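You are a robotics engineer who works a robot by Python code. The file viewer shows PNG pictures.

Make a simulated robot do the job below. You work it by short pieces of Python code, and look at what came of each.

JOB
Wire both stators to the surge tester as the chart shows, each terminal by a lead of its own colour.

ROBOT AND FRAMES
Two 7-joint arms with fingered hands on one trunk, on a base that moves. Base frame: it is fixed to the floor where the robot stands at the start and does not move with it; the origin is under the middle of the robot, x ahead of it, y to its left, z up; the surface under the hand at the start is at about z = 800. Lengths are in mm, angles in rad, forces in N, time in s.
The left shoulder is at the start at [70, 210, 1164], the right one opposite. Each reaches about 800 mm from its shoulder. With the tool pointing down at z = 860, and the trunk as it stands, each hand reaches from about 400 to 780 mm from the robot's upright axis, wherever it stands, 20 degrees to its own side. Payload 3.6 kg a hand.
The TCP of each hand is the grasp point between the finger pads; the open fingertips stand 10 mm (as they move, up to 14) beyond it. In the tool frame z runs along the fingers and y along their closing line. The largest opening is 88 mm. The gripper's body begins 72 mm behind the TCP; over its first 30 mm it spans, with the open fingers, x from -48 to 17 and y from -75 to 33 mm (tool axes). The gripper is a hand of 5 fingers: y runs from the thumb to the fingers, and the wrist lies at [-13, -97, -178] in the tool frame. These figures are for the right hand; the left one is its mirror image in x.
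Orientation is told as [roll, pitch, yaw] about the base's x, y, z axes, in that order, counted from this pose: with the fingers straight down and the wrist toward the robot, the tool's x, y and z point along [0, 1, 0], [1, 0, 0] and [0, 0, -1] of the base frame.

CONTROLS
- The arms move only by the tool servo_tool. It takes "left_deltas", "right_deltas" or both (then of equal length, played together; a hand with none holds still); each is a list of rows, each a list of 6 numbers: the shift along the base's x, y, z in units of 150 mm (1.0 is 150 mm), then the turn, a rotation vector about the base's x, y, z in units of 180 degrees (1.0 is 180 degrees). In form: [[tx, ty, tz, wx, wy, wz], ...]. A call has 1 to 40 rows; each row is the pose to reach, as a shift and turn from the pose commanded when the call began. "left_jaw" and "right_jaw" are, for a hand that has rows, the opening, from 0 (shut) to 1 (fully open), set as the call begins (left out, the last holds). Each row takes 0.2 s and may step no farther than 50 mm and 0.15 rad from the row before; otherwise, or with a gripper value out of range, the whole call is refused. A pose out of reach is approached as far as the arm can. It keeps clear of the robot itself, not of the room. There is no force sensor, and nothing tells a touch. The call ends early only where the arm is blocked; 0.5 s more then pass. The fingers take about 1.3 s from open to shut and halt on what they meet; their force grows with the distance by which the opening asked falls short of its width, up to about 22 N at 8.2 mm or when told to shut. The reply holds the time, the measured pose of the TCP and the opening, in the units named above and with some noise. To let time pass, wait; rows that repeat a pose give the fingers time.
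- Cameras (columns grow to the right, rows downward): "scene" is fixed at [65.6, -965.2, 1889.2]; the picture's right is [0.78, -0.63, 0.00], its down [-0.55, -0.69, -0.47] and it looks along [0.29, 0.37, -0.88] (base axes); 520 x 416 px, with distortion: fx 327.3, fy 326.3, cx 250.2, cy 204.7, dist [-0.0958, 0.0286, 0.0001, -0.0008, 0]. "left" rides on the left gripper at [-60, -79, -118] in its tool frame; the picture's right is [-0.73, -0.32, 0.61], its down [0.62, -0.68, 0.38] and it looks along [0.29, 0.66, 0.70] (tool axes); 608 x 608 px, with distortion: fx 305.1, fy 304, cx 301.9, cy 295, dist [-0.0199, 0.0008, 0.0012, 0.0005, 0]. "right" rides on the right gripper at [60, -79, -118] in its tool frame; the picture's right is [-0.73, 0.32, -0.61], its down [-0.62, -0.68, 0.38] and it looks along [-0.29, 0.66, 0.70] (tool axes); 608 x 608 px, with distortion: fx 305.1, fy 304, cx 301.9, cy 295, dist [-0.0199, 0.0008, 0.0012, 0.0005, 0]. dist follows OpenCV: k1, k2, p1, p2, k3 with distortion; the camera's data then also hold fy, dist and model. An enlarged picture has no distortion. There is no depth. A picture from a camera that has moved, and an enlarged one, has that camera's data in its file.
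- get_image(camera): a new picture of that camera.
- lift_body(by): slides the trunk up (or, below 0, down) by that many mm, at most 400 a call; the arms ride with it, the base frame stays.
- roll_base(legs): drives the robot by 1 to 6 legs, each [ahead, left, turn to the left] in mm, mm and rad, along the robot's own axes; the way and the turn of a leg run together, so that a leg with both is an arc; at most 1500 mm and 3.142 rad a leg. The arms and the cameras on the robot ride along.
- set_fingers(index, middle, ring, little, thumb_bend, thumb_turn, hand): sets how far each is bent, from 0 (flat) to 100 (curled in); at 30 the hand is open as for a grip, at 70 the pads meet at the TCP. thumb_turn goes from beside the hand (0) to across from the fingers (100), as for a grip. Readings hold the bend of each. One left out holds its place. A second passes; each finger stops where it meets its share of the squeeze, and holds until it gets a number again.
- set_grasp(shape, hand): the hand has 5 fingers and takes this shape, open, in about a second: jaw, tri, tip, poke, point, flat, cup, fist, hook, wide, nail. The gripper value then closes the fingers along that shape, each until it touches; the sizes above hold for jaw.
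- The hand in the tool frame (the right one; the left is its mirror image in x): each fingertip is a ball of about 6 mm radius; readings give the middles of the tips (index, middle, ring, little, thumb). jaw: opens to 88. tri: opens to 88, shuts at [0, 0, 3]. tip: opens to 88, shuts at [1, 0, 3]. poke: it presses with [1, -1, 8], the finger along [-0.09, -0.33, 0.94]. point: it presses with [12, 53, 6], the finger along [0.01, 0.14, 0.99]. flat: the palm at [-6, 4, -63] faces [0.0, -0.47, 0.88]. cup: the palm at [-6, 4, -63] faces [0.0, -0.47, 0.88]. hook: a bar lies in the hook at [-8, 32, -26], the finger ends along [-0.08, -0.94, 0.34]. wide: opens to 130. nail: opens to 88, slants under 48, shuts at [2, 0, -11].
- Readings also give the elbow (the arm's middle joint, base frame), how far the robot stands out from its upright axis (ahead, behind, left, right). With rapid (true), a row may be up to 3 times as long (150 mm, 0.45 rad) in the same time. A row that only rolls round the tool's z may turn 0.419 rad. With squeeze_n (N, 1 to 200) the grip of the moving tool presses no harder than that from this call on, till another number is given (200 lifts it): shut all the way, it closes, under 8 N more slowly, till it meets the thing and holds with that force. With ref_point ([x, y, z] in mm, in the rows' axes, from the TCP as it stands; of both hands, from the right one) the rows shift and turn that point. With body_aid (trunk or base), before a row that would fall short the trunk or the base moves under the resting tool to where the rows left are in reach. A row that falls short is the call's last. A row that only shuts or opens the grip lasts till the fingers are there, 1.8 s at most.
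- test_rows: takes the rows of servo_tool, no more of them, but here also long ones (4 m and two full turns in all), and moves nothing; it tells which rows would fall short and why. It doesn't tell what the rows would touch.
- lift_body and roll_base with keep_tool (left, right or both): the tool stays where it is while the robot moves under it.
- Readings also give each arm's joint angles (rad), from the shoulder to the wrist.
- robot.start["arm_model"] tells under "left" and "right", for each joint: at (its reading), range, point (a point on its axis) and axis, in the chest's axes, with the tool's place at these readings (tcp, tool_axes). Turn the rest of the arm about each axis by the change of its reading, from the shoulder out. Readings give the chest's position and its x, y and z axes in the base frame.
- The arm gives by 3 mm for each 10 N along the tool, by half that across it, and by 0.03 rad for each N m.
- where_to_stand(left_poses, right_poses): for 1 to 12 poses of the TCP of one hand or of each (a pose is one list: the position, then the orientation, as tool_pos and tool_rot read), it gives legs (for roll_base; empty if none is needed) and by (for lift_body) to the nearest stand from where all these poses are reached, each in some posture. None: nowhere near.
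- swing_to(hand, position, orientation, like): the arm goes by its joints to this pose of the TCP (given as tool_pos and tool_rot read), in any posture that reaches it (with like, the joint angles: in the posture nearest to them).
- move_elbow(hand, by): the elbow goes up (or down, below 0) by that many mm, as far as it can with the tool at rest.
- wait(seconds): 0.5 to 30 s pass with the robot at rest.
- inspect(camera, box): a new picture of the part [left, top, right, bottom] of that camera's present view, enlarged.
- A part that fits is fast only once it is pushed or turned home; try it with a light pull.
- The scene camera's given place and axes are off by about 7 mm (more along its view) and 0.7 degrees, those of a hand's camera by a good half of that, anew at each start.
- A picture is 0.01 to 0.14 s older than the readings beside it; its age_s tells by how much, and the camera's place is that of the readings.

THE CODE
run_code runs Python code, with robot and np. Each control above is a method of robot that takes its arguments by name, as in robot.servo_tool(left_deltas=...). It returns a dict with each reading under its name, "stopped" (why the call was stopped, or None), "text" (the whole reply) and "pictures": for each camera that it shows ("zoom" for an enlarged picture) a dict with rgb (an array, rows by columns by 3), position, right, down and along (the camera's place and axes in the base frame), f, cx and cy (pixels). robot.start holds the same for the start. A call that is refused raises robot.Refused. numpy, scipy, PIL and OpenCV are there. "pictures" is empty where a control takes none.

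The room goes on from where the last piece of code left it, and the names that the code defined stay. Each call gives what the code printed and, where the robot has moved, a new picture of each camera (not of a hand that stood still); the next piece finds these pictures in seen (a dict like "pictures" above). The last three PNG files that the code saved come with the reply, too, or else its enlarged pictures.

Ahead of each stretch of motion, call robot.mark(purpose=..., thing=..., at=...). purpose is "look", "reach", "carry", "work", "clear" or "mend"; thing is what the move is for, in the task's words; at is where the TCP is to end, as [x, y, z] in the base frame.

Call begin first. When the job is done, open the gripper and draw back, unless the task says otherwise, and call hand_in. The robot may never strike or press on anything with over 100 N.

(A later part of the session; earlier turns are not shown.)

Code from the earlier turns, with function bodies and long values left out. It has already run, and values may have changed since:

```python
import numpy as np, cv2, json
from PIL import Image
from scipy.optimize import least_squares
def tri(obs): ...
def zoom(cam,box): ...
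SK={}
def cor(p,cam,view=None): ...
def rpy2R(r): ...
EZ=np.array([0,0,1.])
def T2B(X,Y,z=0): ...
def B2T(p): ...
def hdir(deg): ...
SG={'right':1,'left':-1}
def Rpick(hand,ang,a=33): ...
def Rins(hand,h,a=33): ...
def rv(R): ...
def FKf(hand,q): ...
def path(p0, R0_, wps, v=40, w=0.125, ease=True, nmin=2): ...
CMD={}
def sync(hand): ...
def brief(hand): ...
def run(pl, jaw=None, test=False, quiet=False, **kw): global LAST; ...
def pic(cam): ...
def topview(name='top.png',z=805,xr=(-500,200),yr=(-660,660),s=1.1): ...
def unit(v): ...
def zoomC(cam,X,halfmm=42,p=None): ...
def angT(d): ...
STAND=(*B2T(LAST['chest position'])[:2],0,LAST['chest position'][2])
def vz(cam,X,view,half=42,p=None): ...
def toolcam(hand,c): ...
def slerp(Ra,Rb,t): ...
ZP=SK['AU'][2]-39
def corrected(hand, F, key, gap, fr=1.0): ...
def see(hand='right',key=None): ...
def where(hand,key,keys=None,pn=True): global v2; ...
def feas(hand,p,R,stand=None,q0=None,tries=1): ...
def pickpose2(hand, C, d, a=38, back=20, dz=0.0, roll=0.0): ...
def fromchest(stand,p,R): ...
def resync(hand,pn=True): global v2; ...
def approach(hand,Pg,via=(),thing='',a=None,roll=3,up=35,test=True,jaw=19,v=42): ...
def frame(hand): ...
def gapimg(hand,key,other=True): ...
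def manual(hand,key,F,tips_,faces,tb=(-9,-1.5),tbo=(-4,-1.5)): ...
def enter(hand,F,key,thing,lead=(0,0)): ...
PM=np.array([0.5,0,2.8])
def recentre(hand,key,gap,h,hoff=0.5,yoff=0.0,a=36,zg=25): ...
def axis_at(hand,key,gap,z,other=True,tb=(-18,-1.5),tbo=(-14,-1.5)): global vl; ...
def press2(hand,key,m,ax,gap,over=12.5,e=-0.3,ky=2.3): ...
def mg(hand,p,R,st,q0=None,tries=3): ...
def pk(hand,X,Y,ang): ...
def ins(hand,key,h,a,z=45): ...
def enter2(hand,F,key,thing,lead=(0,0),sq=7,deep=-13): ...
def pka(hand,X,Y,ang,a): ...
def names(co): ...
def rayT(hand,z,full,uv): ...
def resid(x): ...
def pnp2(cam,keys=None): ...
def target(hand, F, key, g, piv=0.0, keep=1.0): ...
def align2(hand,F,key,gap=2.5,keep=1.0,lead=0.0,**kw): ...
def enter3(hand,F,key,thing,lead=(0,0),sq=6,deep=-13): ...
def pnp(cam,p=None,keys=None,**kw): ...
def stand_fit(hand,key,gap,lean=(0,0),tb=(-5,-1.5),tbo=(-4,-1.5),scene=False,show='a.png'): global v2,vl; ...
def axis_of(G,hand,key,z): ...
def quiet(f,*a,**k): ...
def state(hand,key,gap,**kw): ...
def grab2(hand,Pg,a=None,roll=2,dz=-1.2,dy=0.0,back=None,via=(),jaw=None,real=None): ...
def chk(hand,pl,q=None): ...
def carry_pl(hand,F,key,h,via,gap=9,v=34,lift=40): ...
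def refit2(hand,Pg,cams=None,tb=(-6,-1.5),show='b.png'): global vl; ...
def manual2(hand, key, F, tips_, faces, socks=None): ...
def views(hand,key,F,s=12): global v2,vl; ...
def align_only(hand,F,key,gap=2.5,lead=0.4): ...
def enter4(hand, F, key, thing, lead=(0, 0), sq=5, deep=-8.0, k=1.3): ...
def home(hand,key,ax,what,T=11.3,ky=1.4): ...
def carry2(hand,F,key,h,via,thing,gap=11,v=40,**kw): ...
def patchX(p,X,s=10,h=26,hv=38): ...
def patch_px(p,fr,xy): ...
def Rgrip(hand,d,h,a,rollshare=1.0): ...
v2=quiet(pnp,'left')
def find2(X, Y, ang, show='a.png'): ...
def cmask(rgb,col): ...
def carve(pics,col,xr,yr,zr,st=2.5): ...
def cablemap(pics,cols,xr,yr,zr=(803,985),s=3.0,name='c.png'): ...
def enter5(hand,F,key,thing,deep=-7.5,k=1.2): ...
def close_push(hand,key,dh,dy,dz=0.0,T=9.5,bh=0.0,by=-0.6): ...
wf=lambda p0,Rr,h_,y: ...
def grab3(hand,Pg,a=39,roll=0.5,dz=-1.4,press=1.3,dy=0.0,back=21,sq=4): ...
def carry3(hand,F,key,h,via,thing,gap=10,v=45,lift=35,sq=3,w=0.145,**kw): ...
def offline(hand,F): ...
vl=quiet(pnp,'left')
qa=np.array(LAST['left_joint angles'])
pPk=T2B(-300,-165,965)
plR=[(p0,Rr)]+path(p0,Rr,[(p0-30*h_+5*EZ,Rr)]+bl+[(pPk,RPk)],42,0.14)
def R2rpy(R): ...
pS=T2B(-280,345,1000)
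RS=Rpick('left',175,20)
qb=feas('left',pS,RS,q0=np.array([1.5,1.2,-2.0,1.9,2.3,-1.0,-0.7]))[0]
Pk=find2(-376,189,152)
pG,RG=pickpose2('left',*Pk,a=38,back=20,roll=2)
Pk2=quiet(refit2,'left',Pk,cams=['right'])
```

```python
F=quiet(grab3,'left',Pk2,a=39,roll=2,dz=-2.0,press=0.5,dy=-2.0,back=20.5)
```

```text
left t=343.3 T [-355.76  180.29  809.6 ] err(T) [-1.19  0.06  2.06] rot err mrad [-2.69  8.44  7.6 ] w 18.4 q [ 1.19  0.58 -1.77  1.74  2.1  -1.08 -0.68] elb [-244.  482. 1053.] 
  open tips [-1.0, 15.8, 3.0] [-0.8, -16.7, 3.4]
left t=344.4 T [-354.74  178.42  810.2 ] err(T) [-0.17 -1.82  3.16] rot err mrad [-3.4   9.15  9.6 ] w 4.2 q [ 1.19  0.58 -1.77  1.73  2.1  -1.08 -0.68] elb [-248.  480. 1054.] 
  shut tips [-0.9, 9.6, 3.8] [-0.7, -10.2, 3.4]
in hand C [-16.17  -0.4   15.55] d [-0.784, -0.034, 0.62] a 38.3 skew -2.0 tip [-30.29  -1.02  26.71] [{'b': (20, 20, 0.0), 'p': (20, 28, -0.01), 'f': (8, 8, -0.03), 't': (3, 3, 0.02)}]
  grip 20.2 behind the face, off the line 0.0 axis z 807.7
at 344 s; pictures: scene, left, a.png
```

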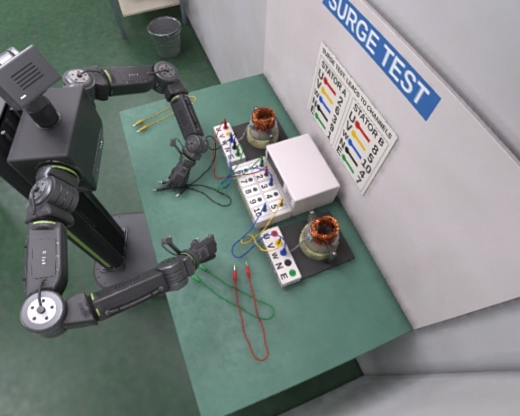

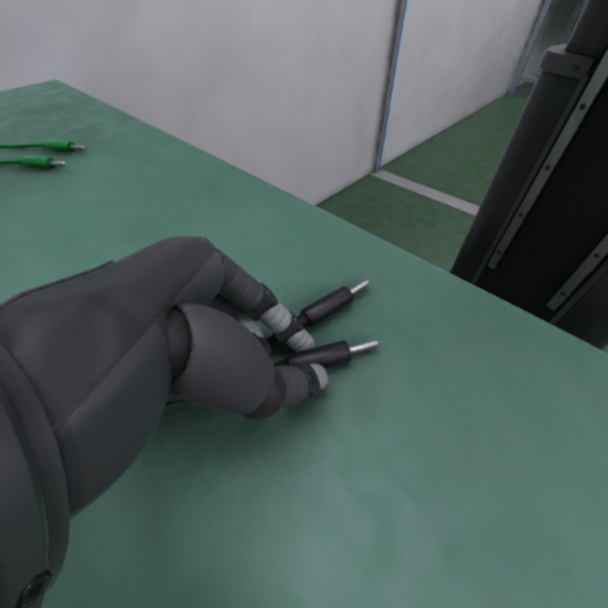

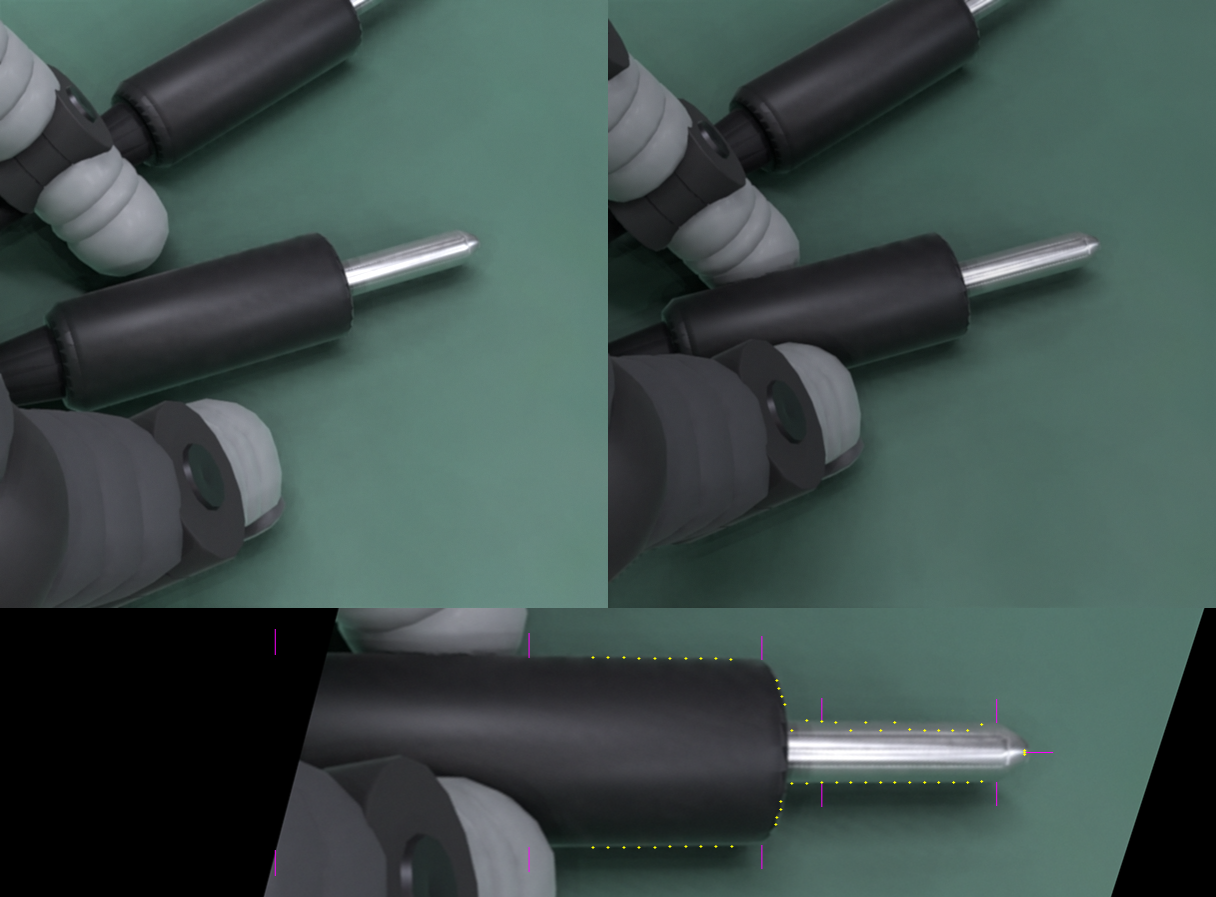

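```python
hand='left'; key='4'; thing='black plug into channel 4'
via=[(T2B(-280,70,915),0.35),(T2B(-130,-25,970),0.8),((-25,2,30),1.0)]
F1=quiet(carry3,hand,F,key,-8,via,thing,sq=4,gap=11)
```

```text
[0.39 0.44 0.5  0.55 0.58 0.62 0.64 0.66 0.67 0.66 0.63 0.61 0.57 0.52 0.5 ]
15 rows: every row is in reach
left t=348.2 T [ -1.79 -49.03 911.2 ] err(T) [-1.36 -0.11 -1.05] rot err mrad [-3.1   4.87  4.29] w 3.0 q [ 1.43  0.1  -1.78  1.06  0.66 -0.39 -0.07] elb [-234.  328. 1105.] 
  tips [-1.5, 9.0, 3.4] [-0.3, -11.5, 2.6]
in hand [-18.31   1.6   11.43] a 7.2 skew 11.3 [{'b': (8, 14, -0.1), 'p': (8, 14, -0.03), 'f': (3, 8, -0.16), 't': (1, 3, 0.25)}, {'b': (14, 14, 0.03), 'p': (21, 26, 0.04), 'f': (7, 8, 0.02), 't': (0, 3, -0.42)}]
TIP-SOCKET X -15.55 Y -4.92 z 13.32 | lean X -30.5 Y -8.9 deg | face gap 28.29
  grip 18.9 behind the face, off the line 6.1
at 348 s; pictures: scene, left, a.png
```

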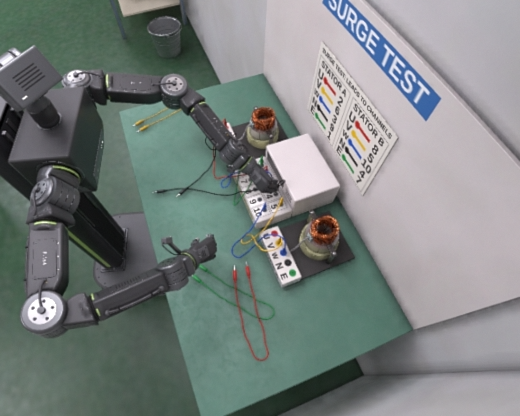

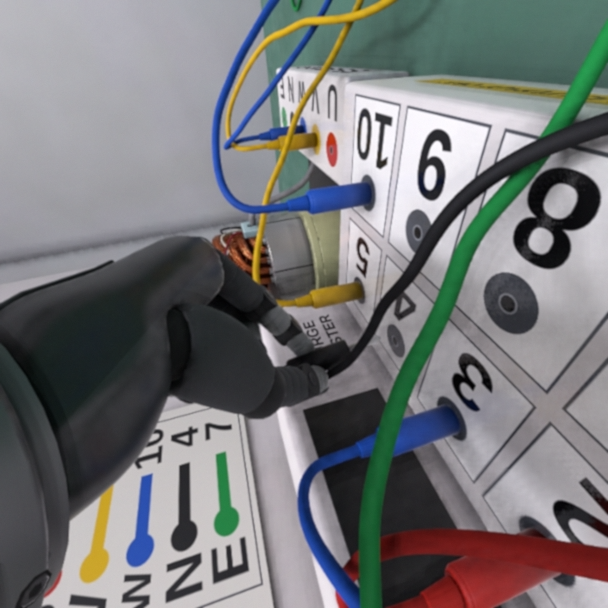

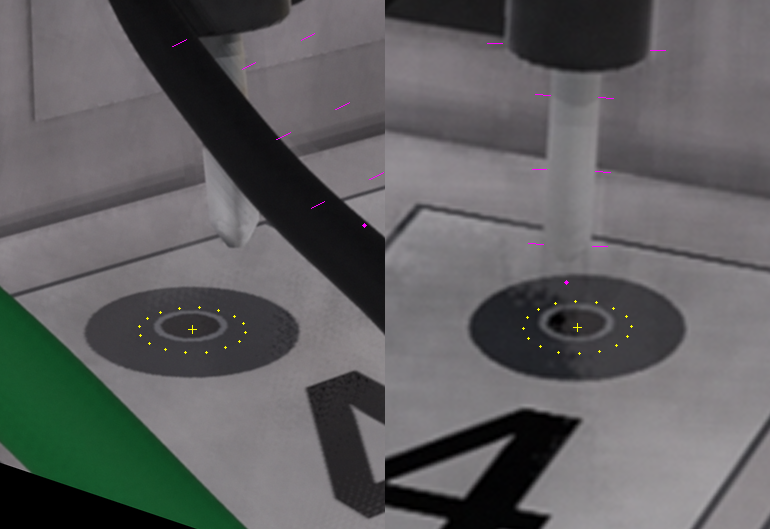

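```python
F2=manual2(hand,key,F1,[(235,246),(568,262)],[(215,16),(580,47)]); offline(hand,F2)
Image.fromarray(np.hstack([vz('right',T2B(-20,-40,895),vl,75)['rgb'],zoom('left',[250,260,440,450])['rgb'],cv2.resize(zoomC('scene',T2B(-30,-40,890))['rgb'],(760,608),interpolation=cv2.INTER_CUBIC)])).save('b.png')
```

```text
res [0.08 0.08] [0.15 0.15] len 18.8 in hand [-16.86  -0.14  15.25] a 30.0 skew -0.9
TIP-SOCKET X -4.52 Y -0.94 z 9.20 | lean X -8.4 Y 0.0 deg
  grip 20.5 behind the face, off the line 2.3
at 348 s; pictures: a.png, b.png
```

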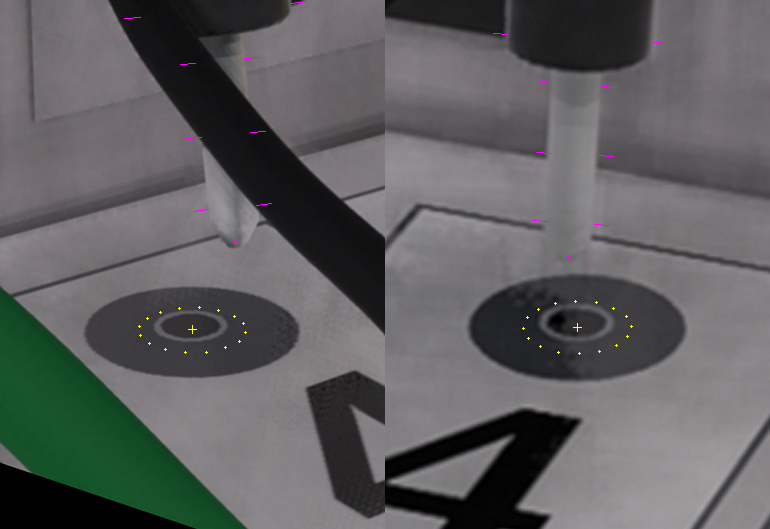

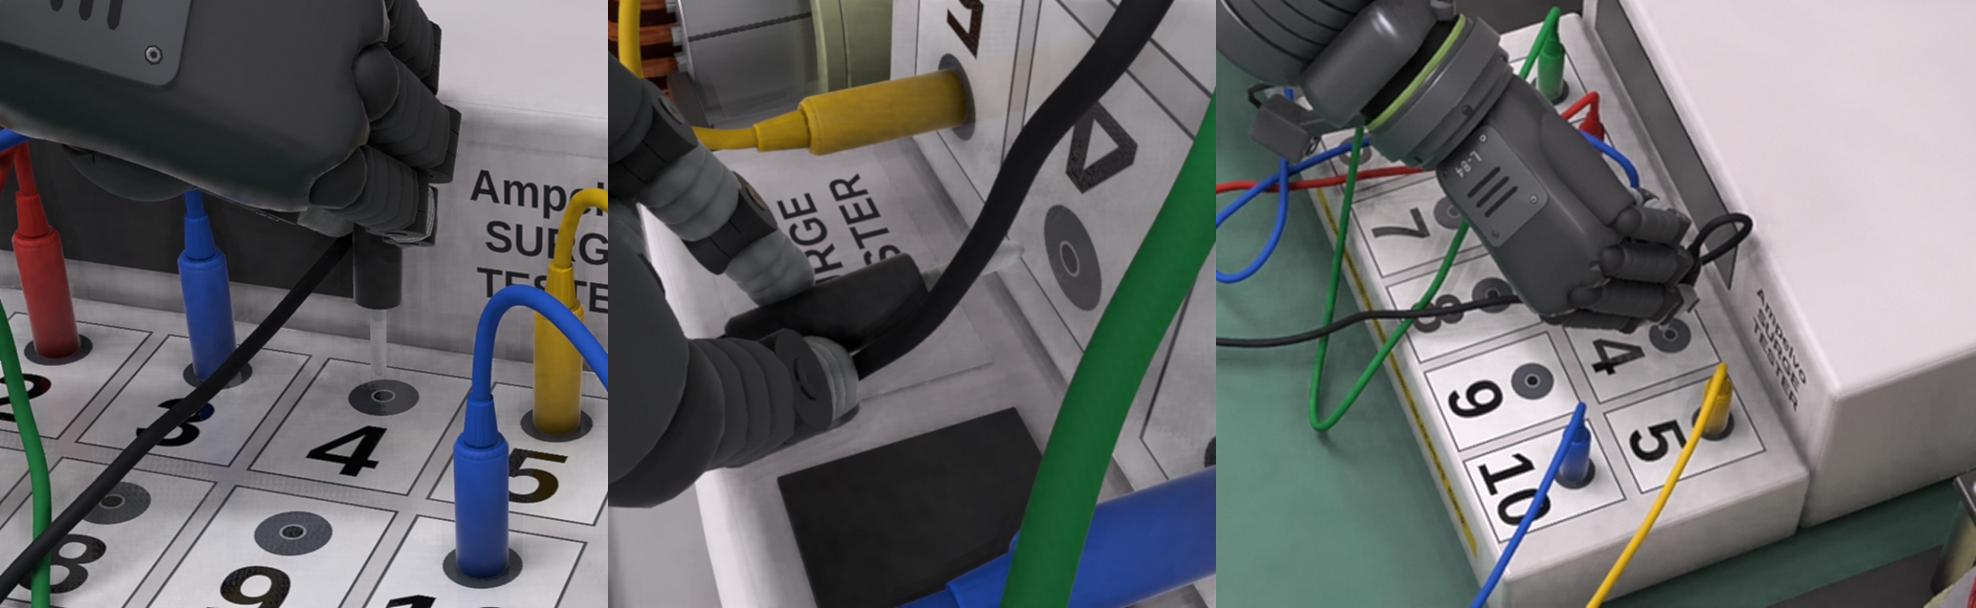

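```python
def align_fr(hand,F,key,gap=2.5,fr=0.85,lead=0.4):
    tgt=corrected(hand,F,key,gap,fr); tgt=(tgt[0]-lead*unit(F['e']*[1,1,0]),tgt[1]); p0,R0_=CMD[hand]; n=max(2,int(np.ceil(np.linalg.norm(rv(tgt[1]@R0_.T))/0.09))); tipt=F['Ct']+18*F['dt']; pl=[]
    for i in range(1,n+1):
        t=i/n; R=slerp(R0_,tgt[1],t); tp_=(1-t)*(p0+R0_@tipt)+t*(tgt[0]+tgt[1]@tipt); pl.append((tp_-R@tipt,R))
    run({hand:pl})
quiet(align_fr,hand,F2,key,gap=3.0)
F3=quiet(views,hand,key,F2)
```

```text
left t=349.9 T [ -1.81 -47.67 904.7 ] err(T) [-1.24  0.21 -1.19] rot err mrad [0.58 3.84 2.49] w 3.0 q [ 1.32  0.13 -1.67  1.11  0.33 -0.45  0.01] elb [-237.  338. 1081.]
at 350 s; pictures: scene, left, a.png
```

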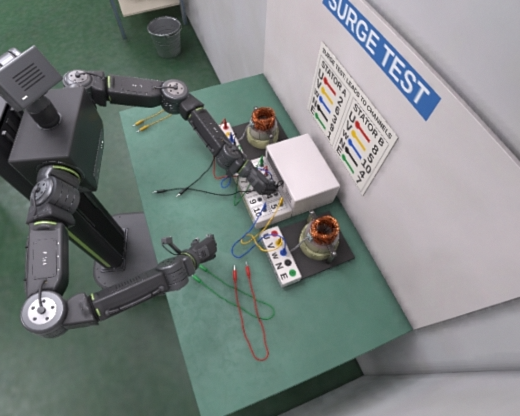

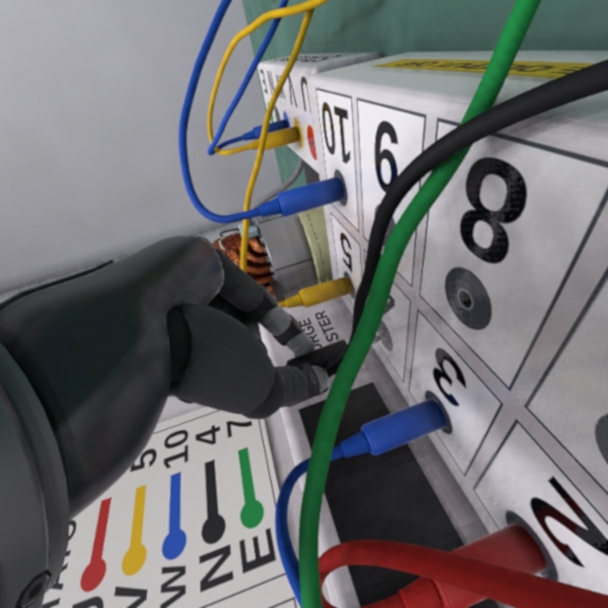

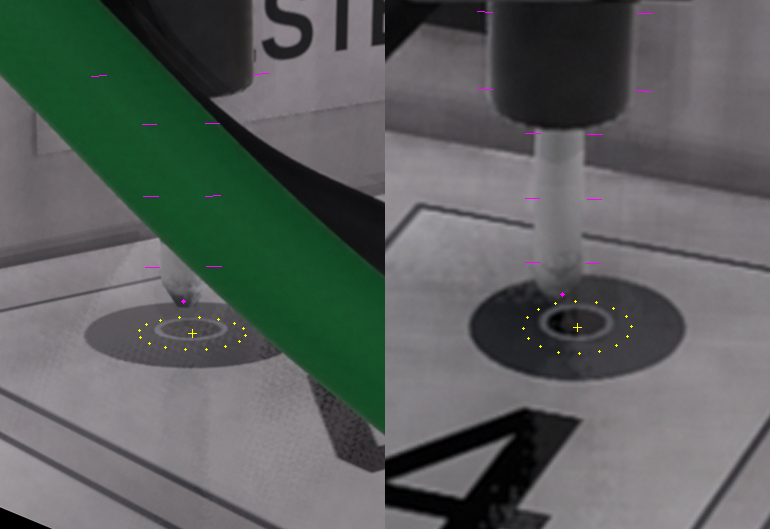

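```python
F4=manual2(hand,key,F3,[(183,305),(558,299)],[(181,85),(560,103)]); offline(hand,F4)
quiet(enter5,hand,F4,key,thing,k=1.3)
m=quiet(where,hand,key); quiet(gapimg,hand,key)
```

```text
res [0.06 0.06] [0.13 0.13] len 18.4 in hand [-17.16  -0.25  14.86] a 30.4 skew -1.1
TIP-SOCKET X -0.69 Y 1.44 z 2.99 | lean X -0.9 Y 0.3 deg
  grip 20.5 behind the face, off the line 1.7
left t=351.2 T [ -1.34 -48.78 894.7 ] err(T) [-1.04  0.78 -0.64] rot err mrad [-1.21  3.71  3.79] w 3.0 q [ 1.28  0.11 -1.65  1.09  0.26 -0.44  0.02] elb [-242.  333. 1068.] 
pinch rel socket h -2.2 y 0.6 z 32.1 gap [6.8  7.   7.2  3.05 2.9  2.7 ] [-1.5, 9.0, 3.4] [0.9, -11.4, 2.8]
at 351 s; pictures: scene, left, a.png
```

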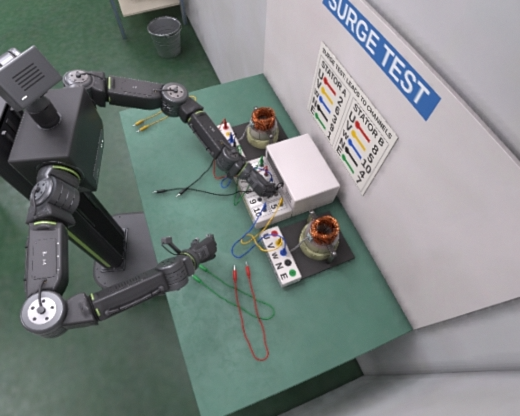

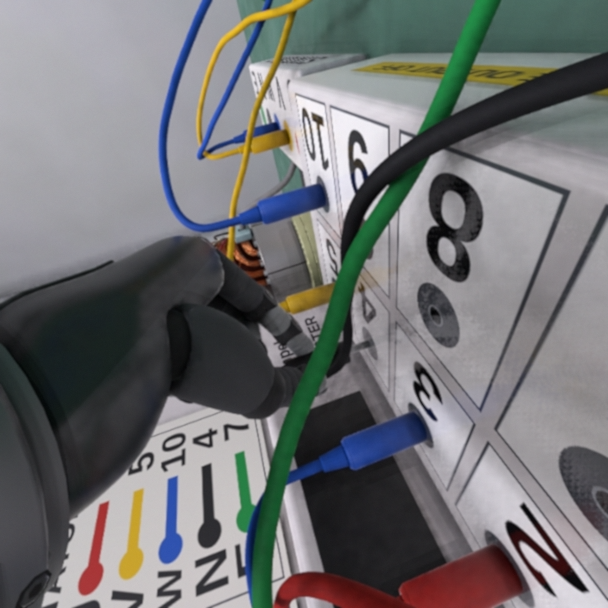

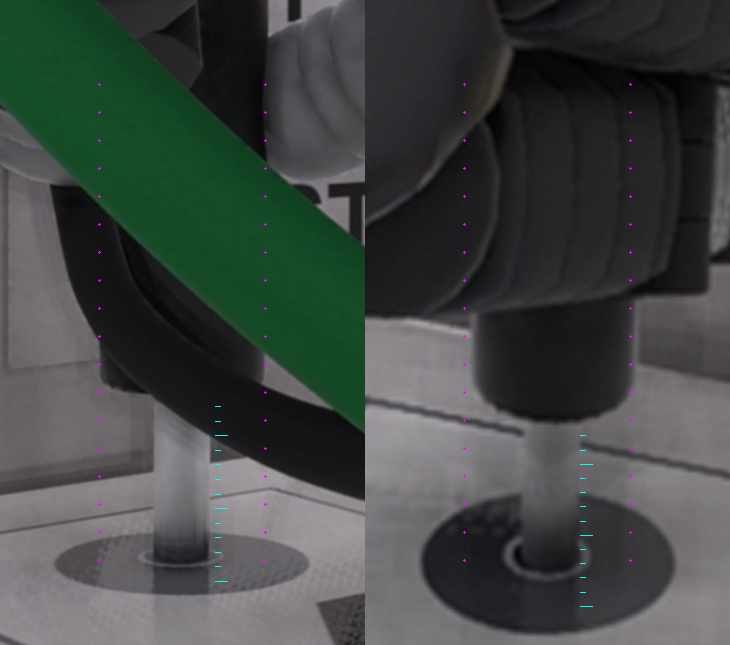

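```python
p0,Rr=CMD[hand]; h_,y=frame(hand)
quiet(run,{hand:[(p0,Rr),(p0-0.6*y-3*EZ,Rr),(p0-1.2*y-6.5*EZ,Rr),(p0-1.6*y-9*EZ,Rr)]},squeeze_n=15)
m,ax,gap=quiet(state,hand,key,6.5)
```

```text
left t=352.4 T [ -1.57 -49.06 888.  ] err(T) [-1.49 -1.09  1.66] rot err mrad [-6.11  2.77  1.85] w 1.4 q [ 1.26  0.11 -1.64  1.07  0.23 -0.42  0.03] elb [-242.  335. 1060.] 
pinch rel socket h -2.5 y 0.0 z 24.5 gap [5.45 5.6  5.75 5.2  4.9  4.55] [-0.8, 8.1, 4.3] [1.4, -9.3, 3.4]
gap 5.2, top leans h 3.6 y 1.3 deg [{'b': (11, 14, 0.01), 'p': (6, 6, 0.0), 'f': (4, 8, 0.3)}, {'b': (6, 16, -0.07), 'p': (5, 6, 0.02), 'f': (3, 8, -0.23)}]
axis at the pinch h 1.9 y 0.6
at 353 s; pictures: scene, left, a.png
```

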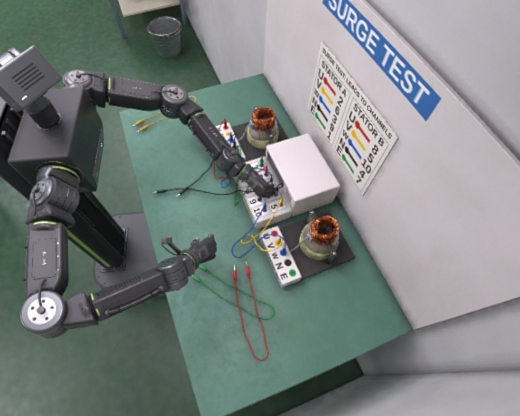

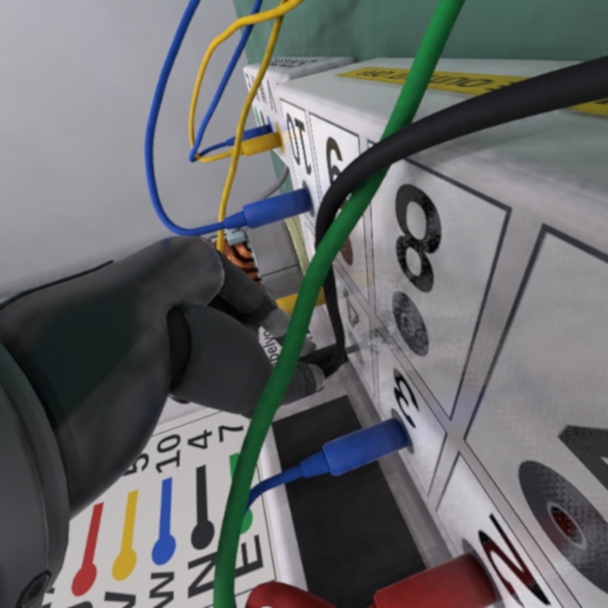

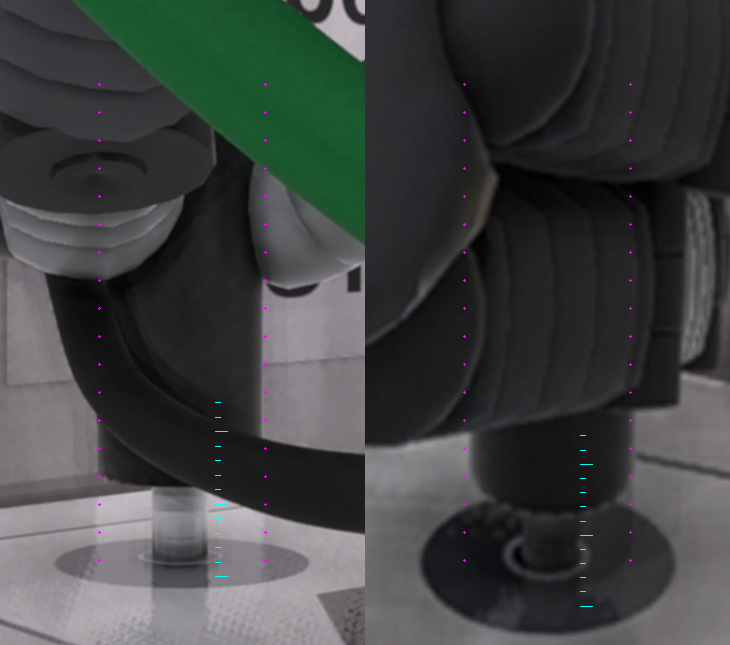

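```python
def recentre2(hand,key,gap,h,hoff=0.5,yoff=0.0,a=50,zg=24,jaw=18):
    c=cor(pic(hand),hand,v2); pt,Rt=toolcam(hand,c); p0,Rr=CMD[hand]
    Rn=Rins(hand,h,a); want=SK[key]+(gap+zg)*EZ+hoff*hdir(h)+yoff*Rn[:,1]
    pm=PM*np.array([SG[hand],1,1]); dR=Rn@Rt.T; R1=dR@Rr; mid0=p0+Rr@pm; mid1=mid0+(want-(pt+Rt@pm))
    n=max(2,int(np.ceil(np.linalg.norm(rv(dR))/0.1))); pl=[(p0,Rr)]
    for i in range(1,n+1):
        R=slerp(Rr,R1,i/n); pl.append((mid0+(mid1-mid0)*i/n-R@pm,R))
    run({hand:pl},jaw={hand:jaw/88})
quiet(recentre2,hand,key,6.2,-6,hoff=1.2,yoff=0,a=50,zg=25,jaw=24)
m,ax,gap=quiet(state,hand,key,6.2); see(hand,key)
```

```text
left t=355.1 T [  5.11 -48.91 894.  ] err(T) [ 0.74 -0.29  0.38] rot err mrad [-1.59  2.42  0.61] w 26.3 q [ 1.5  -0.02 -1.95  0.82  1.5  -0.35 -0.61] elb [-240.  297. 1128.] 
pinch rel socket h 3.5 y -0.7 z 29.4 gap [6.05 5.8  3.4  3.   6.4  0.4 ] [0.4, 17.7, 3.0] [-0.5, -18.6, 3.1]
gap 6.2, top leans h 0.3 y -0.5 deg [{'b': (16, 21, 0.01), 'p': (1, 2, -0.29), 'f': (6, 8, 0.0)}, {'b': (13, 26, -0.3), 'p': (0, 2, 0.38), 'f': (4, 8, 0.15)}]
axis at the pinch h 0.2 y -0.4
at 355 s; pictures: scene, left, a.png, b.png
```

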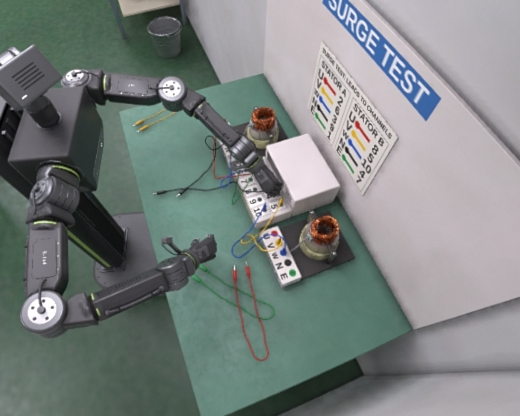

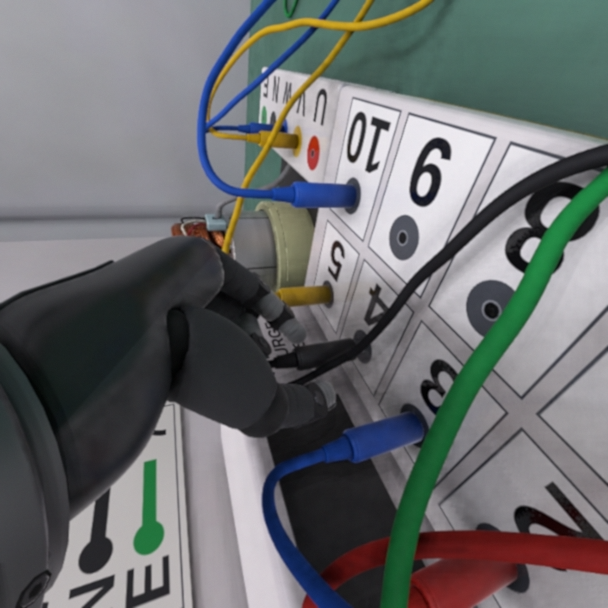

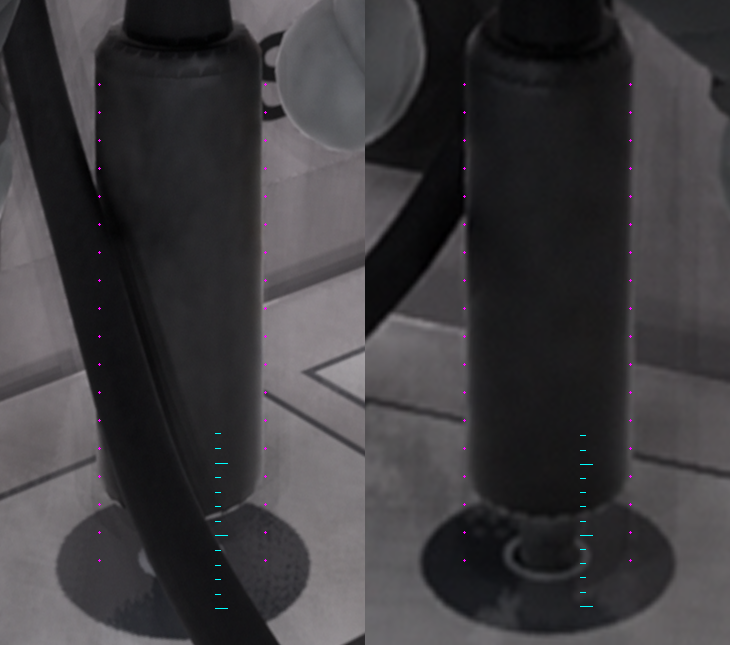

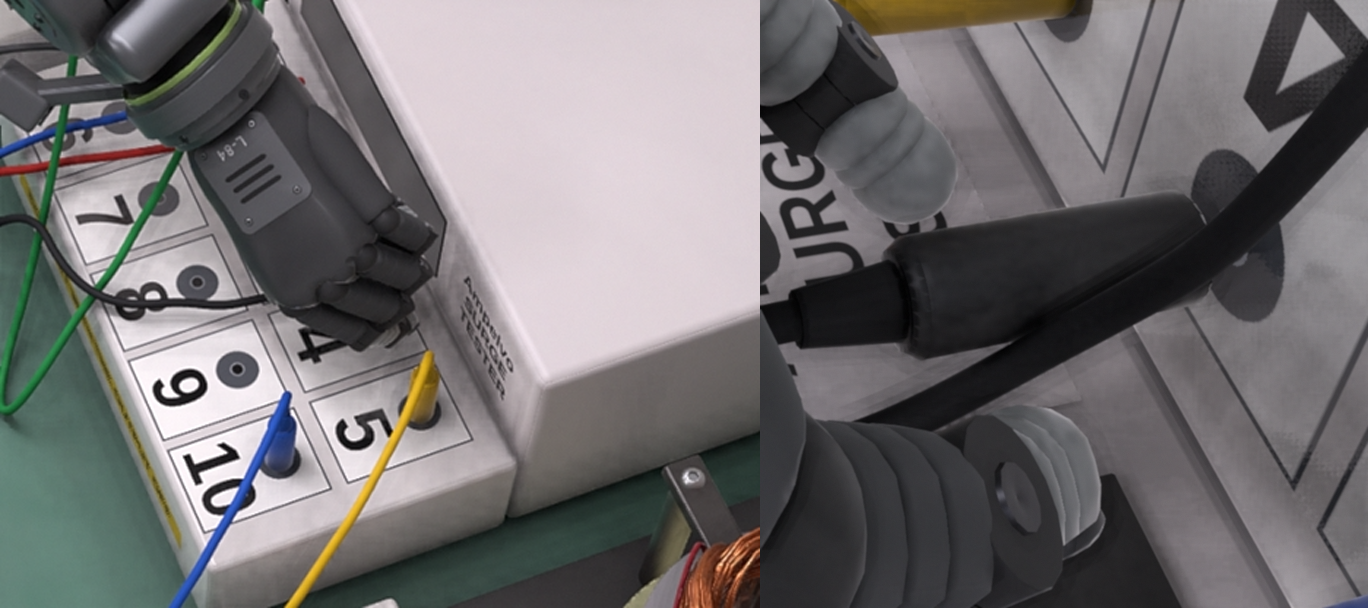

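```python
pL_=vz('left',SK[key]+25*EZ,v2,40); pR_=vz('right',SK[key]+25*EZ,vl,45)
PI_=[patchX(p_,SK[key]+30*EZ,s=10,h=34,hv=40) for p_ in (pL_,pR_)]
ims=[np.clip(i_[0].astype(float)**0.75*5.2,0,255).astype(np.uint8) for i_ in PI_]
Image.fromarray(np.hstack(ims)).save('a.png'); print(ims[0].shape)
```

```text
(801, 681, 3)
at 355 s; pictures: a.png
```

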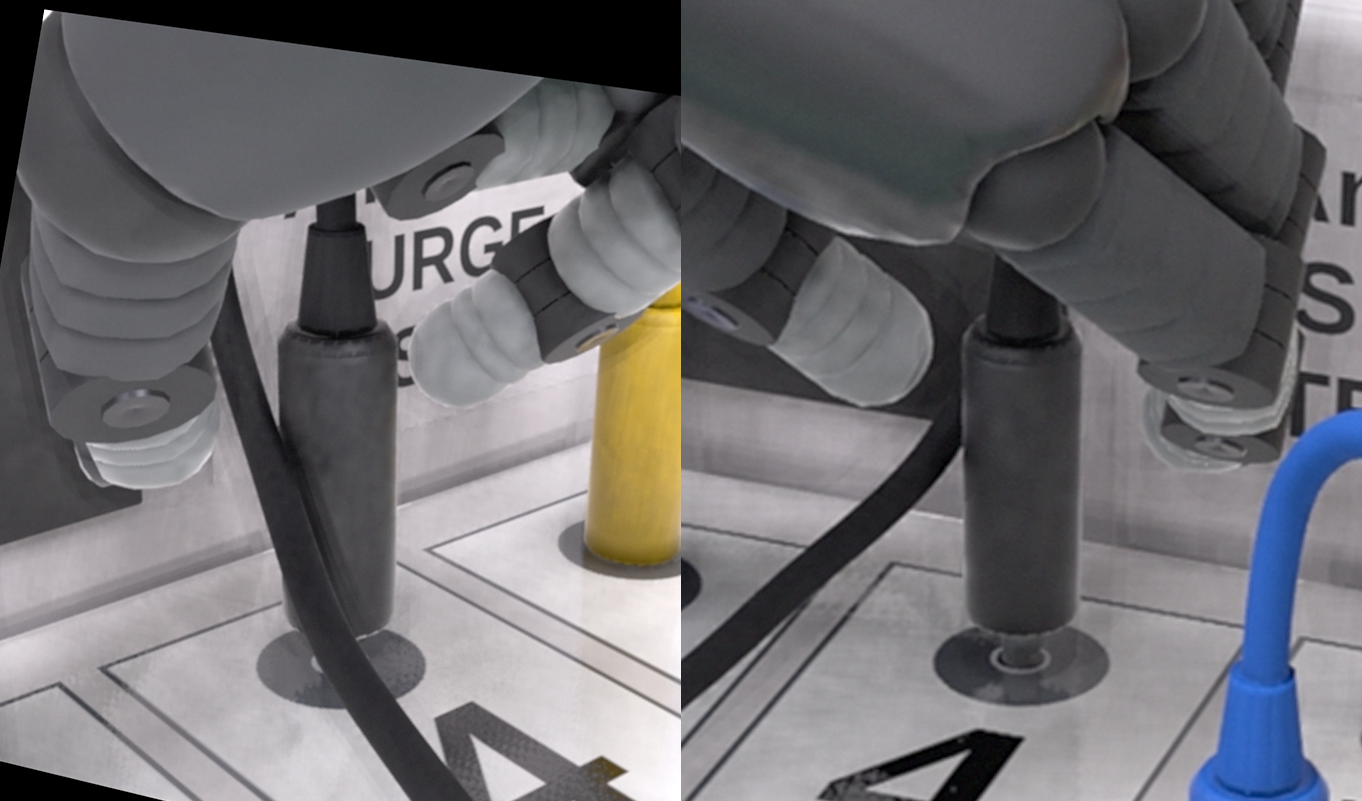

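```python
Lp=np.array([(222,300),(238,370),(258,430),(280,500),(300,560),(325,625),(360,690),(400,750),(435,800)],float)
Rp_=np.array([(300,370),(280,410),(255,455),(215,500),(160,545),(100,600),(40,650),(5,680)],float)
tt=np.linspace(0,len(Lp)-1,200); Ld=np.c_[np.interp(tt,np.arange(len(Lp)),Lp[:,0]),np.interp(tt,np.arange(len(Lp)),Lp[:,1])]
h_,y=frame(hand)
for xy in Rp_:
    best=min((tri([(pL_,patch_px(pL_,PI_[0][1],l_)),(pR_,patch_px(pR_,PI_[1][1],xy))]) for l_ in Ld),key=lambda r:r[1][0]); e_=best[0]-SK[key]; print('h %.1f y %.1f z %.1f'%(e_@h_,e_@y,e_[2]),round(best[1][0],2))
```

```text
h 5.5 y -7.3 z 29.3 0.03
h 2.0 y -7.8 z 26.2 0.03
h -2.1 y -8.6 z 22.8 0.05
h -7.8 y -10.1 z 20.0 0.06
h -15.3 y -12.3 z 17.9 0.01
h -24.1 y -14.2 z 15.5 0.02
h -33.3 y -15.7 z 14.0 0.05
h -38.7 y -16.5 z 13.2 0.02
at 355 s; pictures: none, as the robot has not moved
```

```python
p0,Rr=CMD[hand]; h_,y=frame(hand); pc=p0-4.0*h_+6.3*EZ+0.2*y
quiet(run,{hand:[(pc,Rr)]*2},jaw={hand:20/88})
quiet(run,{hand:[(pc,Rr)]*2},jaw={hand:0},squeeze_n=16)
m,ax,gap=quiet(state,hand,key,6.2); see(hand,key)
```

```text
left t=356.1 T [ -0.13 -47.97 898.1 ] err(T) [-0.5   0.4  -1.82] rot err mrad [-2.6   5.07  0.6 ] w 17.2 q [ 1.53 -0.   -1.97  0.88  1.45 -0.35 -0.52] elb [-240.  301. 1134.] 
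left t=358.5 T [ -0.92 -47.8  898.4 ] err(T) [-1.29  0.57 -1.52] rot err mrad [-3.42  3.25  0.6 ] w 6.1 q [ 1.53  0.   -1.97  0.89  1.44 -0.35 -0.51] elb [-239.  301. 1138.] 
pinch rel socket h -1.8 y -1.2 z 34.7 gap [6.1  4.7  3.2  1.8  6.45 6.1 ] [-2.3, 9.0, 3.7] [-1.5, -9.1, 1.9]
gap 6.2, top leans h 0.2 y -0.8 deg [{'b': (19, 23, 0.01), 'p': (0, 2, 0.28), 'f': (5, 7, 0.02)}, {'b': (18, 30, -0.24), 'p': (1, 2, 0.24), 'f': (6, 8, 0.01)}]
axis at the pinch h 0.1 y -0.7
at 359 s; pictures: scene, left, a.png, b.png
```

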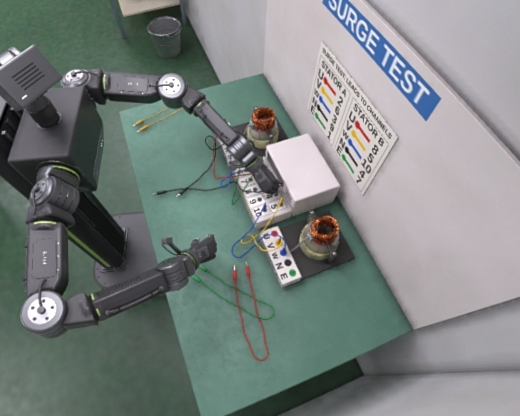

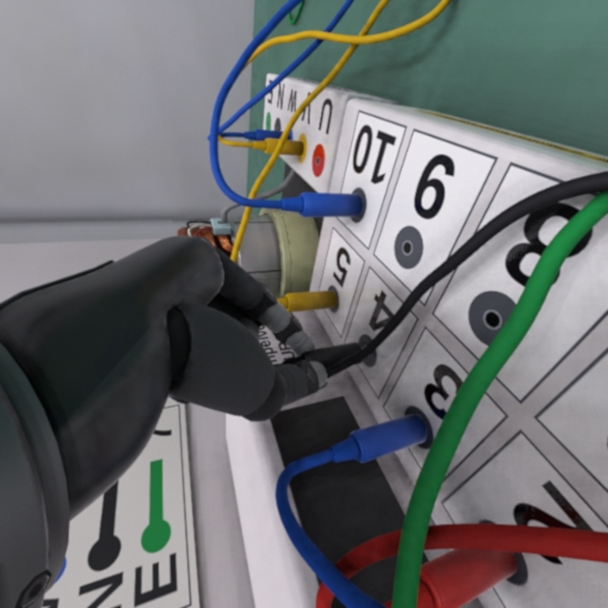

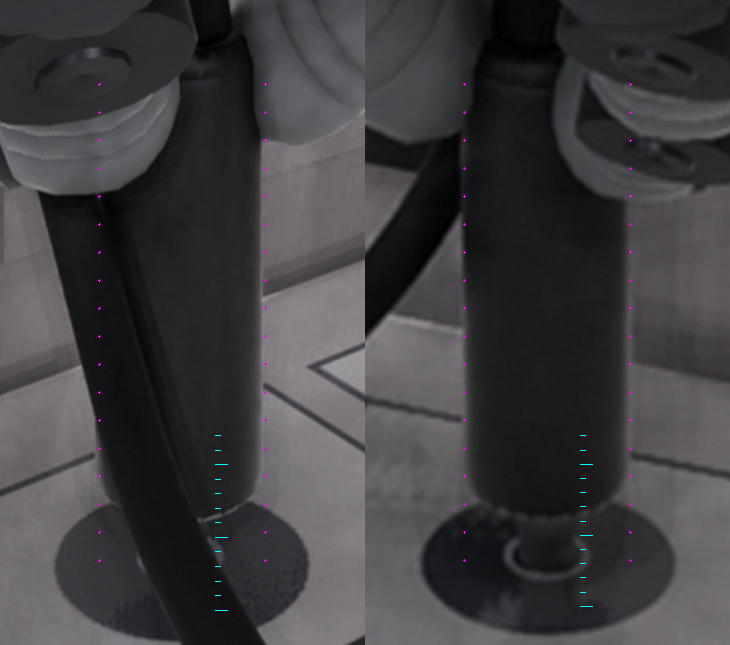

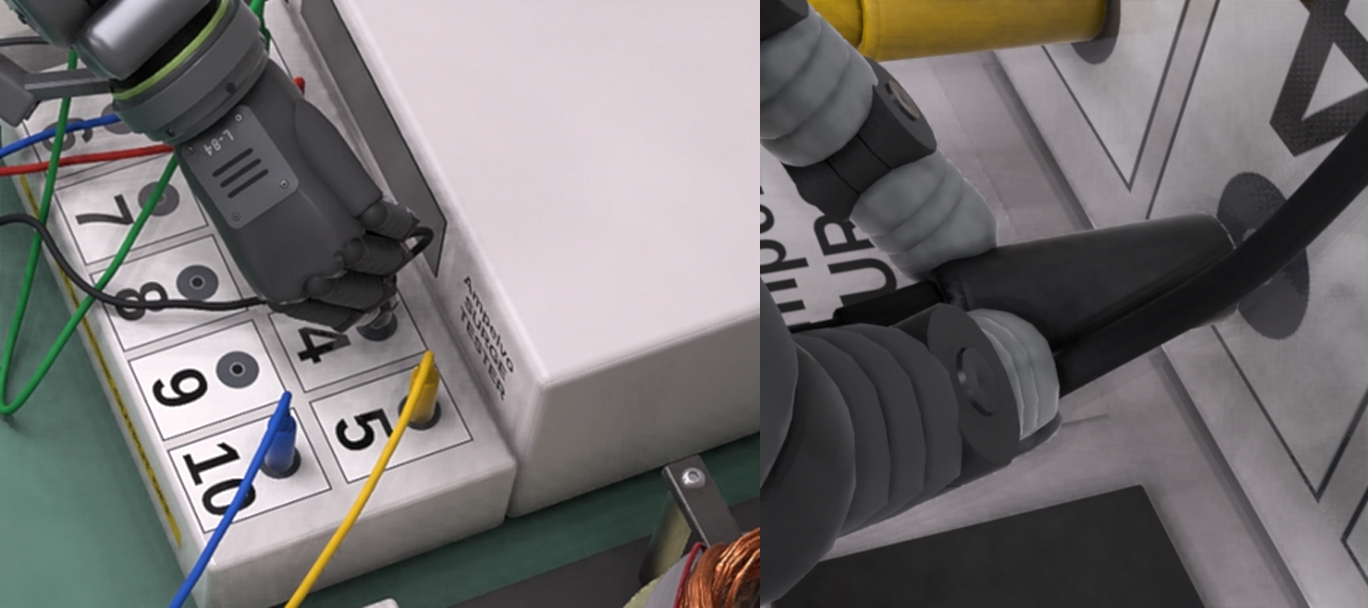

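```python
robot.mark(purpose='work',thing='black plug in channel 4',at=(CMD[hand][0]-12*EZ).round().tolist())
m,ax,gap=home(hand,key,ax*0.8,'black plug in channel 4',T=12.0,ky=1.2)
print(m,ax,gap)
```

```text
left t=359.6 T [ -2.27 -49.18 890.8 ] err(T) [-2.62 -1.49  2.88] rot err mrad [-6.06  2.25 -1.39] w 6.0 q [ 1.51 -0.   -1.97  0.87  1.43 -0.33 -0.51] elb [-243.  300. 1127.] 
pinch rel socket h -3.2 y -1.0 z 26.7 gap [ 0.35  0.25 -0.25  0.15  0.25  0.1 ] [-1.7, 8.5, 3.5] [1.7, -8.4, 1.5]
gap 0.2, top leans h -0.6 y 0.5 deg [{'b': (20, 24, 0.02), 'f': (7, 8, 0.03)}, {'b': (21, 30, -0.17), 'f': (7, 7, -0.05)}]
axis at the pinch h -0.4 y 0.2
left t=360.8 T [ -2.15 -46.94 897.8 ] err(T) [-2.37  1.95 -0.12] rot err mrad [-1.19  3.33  3.61] w 6.2 q [ 1.52  0.   -1.97  0.89  1.43 -0.35 -0.5 ] elb [-241.  302. 1133.] 
pinch rel socket h -3.3 y -1.1 z 34.4 gap [ 0.3   1.    0.25  0.65  0.85 -0.1 ] [-0.8, 7.6, 3.7] [-1.8, -5.8, 1.0]
[-2.55  2.34 34.43] [-0.4  -0.01  0.  ] 0.21940124749937695
at 361 s; pictures: scene, a.png, c.png
```

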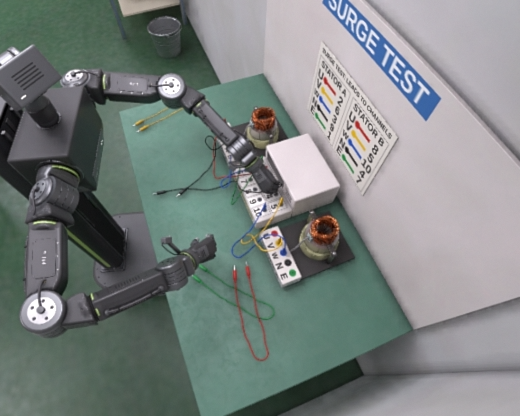

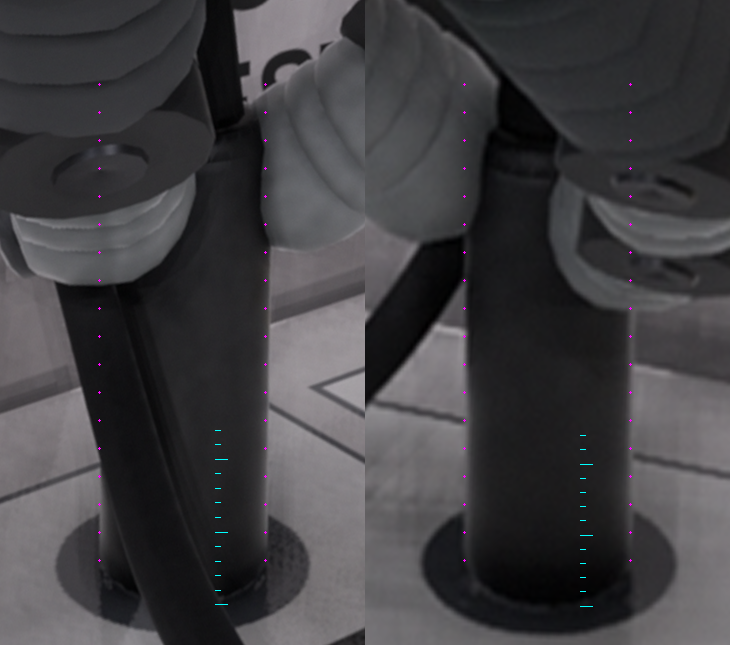

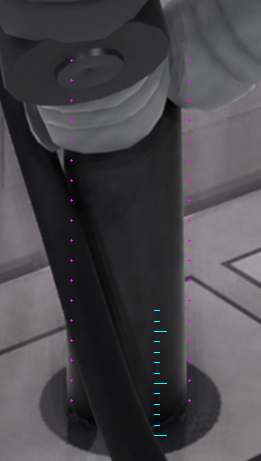

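```python
topview(z=ZP,xr=(-490,-60),yr=(-60,420),s=2.2)
```

```text
at 361 s; pictures: top.png
```

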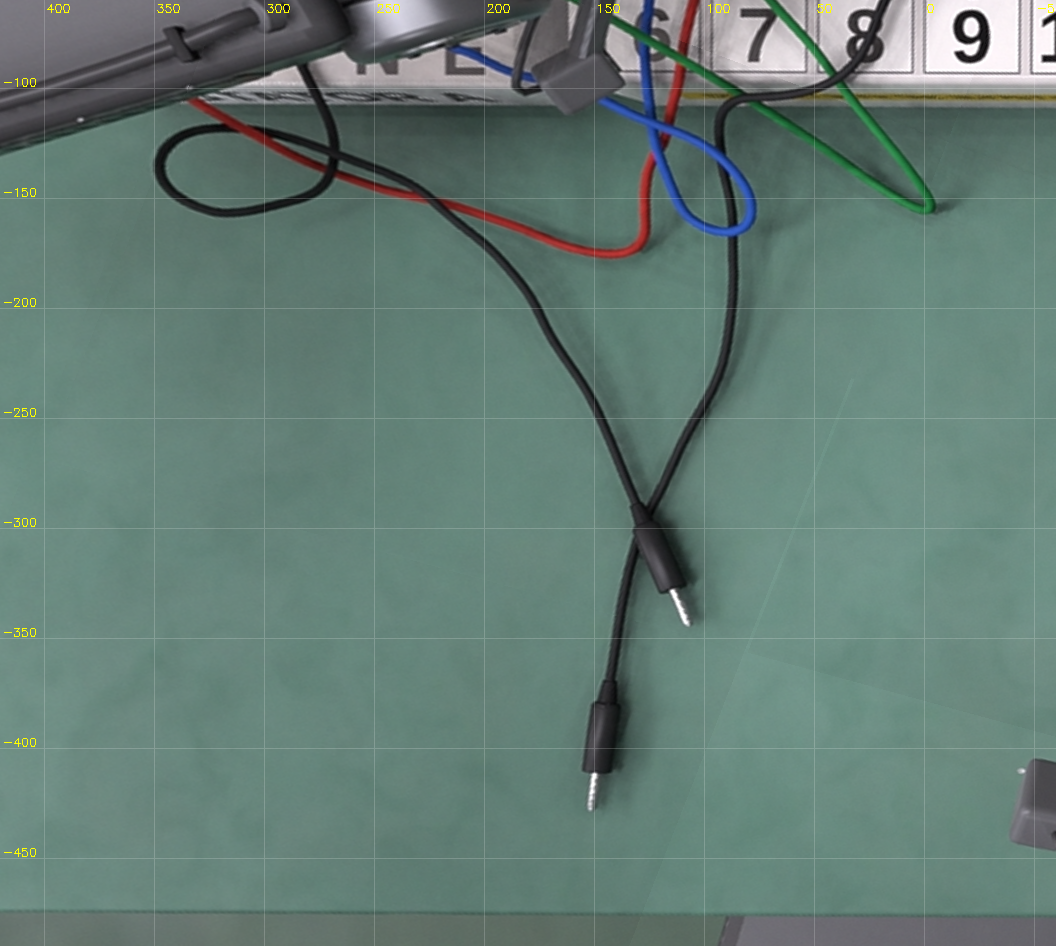

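```python
Pg=find2(-327,114,205)
pG,RG=pickpose2(hand,*Pg,a=39,back=19,roll=3)
p0,Rr=CMD[hand]; h_,y=frame(hand)
wps=[(p0-30*h_+5*EZ,Rr),(T2B(-100,-35,965),slerp(Rr,RG,0.15)),(T2B(-210,40,950),slerp(Rr,RG,0.6)),(pG+45*EZ,RG)]
pl=path(p0,Rr,wps,36,0.14); print(len(pl),chk(hand,pl))
print(B2T(pG),np.degrees(np.linalg.norm(rv(RG@Rr.T))))
print([B2T(p).round() for p,R in pl])
print(B2T(CMD['right'][0]))
```

```text
scene fit [-324.72  108.84  806.93] 207.3 [{'b': (35, 41, -0.06), 'p': (6, 6, 0.02), 'f': (8, 8, 0.0)}]
15 (array([0.46, 0.53, 0.56, 0.59, 0.63, 0.68, 0.69, 0.7 , 0.71, 0.64, 0.58, 0.53, 0.5 , 0.5 , 0.5 ]), array([ 1.11,  0.77, -1.61,  2.02,  1.46, -0.58,  0.52]))
[-305.99  118.05  808.74] 85.63909238068231
[array([-17., -47., 900.]), array([-47., -44., 914.]), array([-70., -41., 940.]), array([-94., -37., 964.]), array([-119.,  -27.,  965.]), array([-141.,  -14.,  963.]), array([-163.,    2.,  960.]), array([-184.,   20.,  956.]), array([-206.,   37.,  951.]), array([-227.,   53.,  943.]), array([-249.,   70.,  925.]), array([-269.,   87.,  903.]), array([-288.,  103.,  879.]), array([-301.,  113.,  861.]), array([-306.,  118.,  854.])]
[-300. -165.  965.]
at 361 s; pictures: a.png
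```

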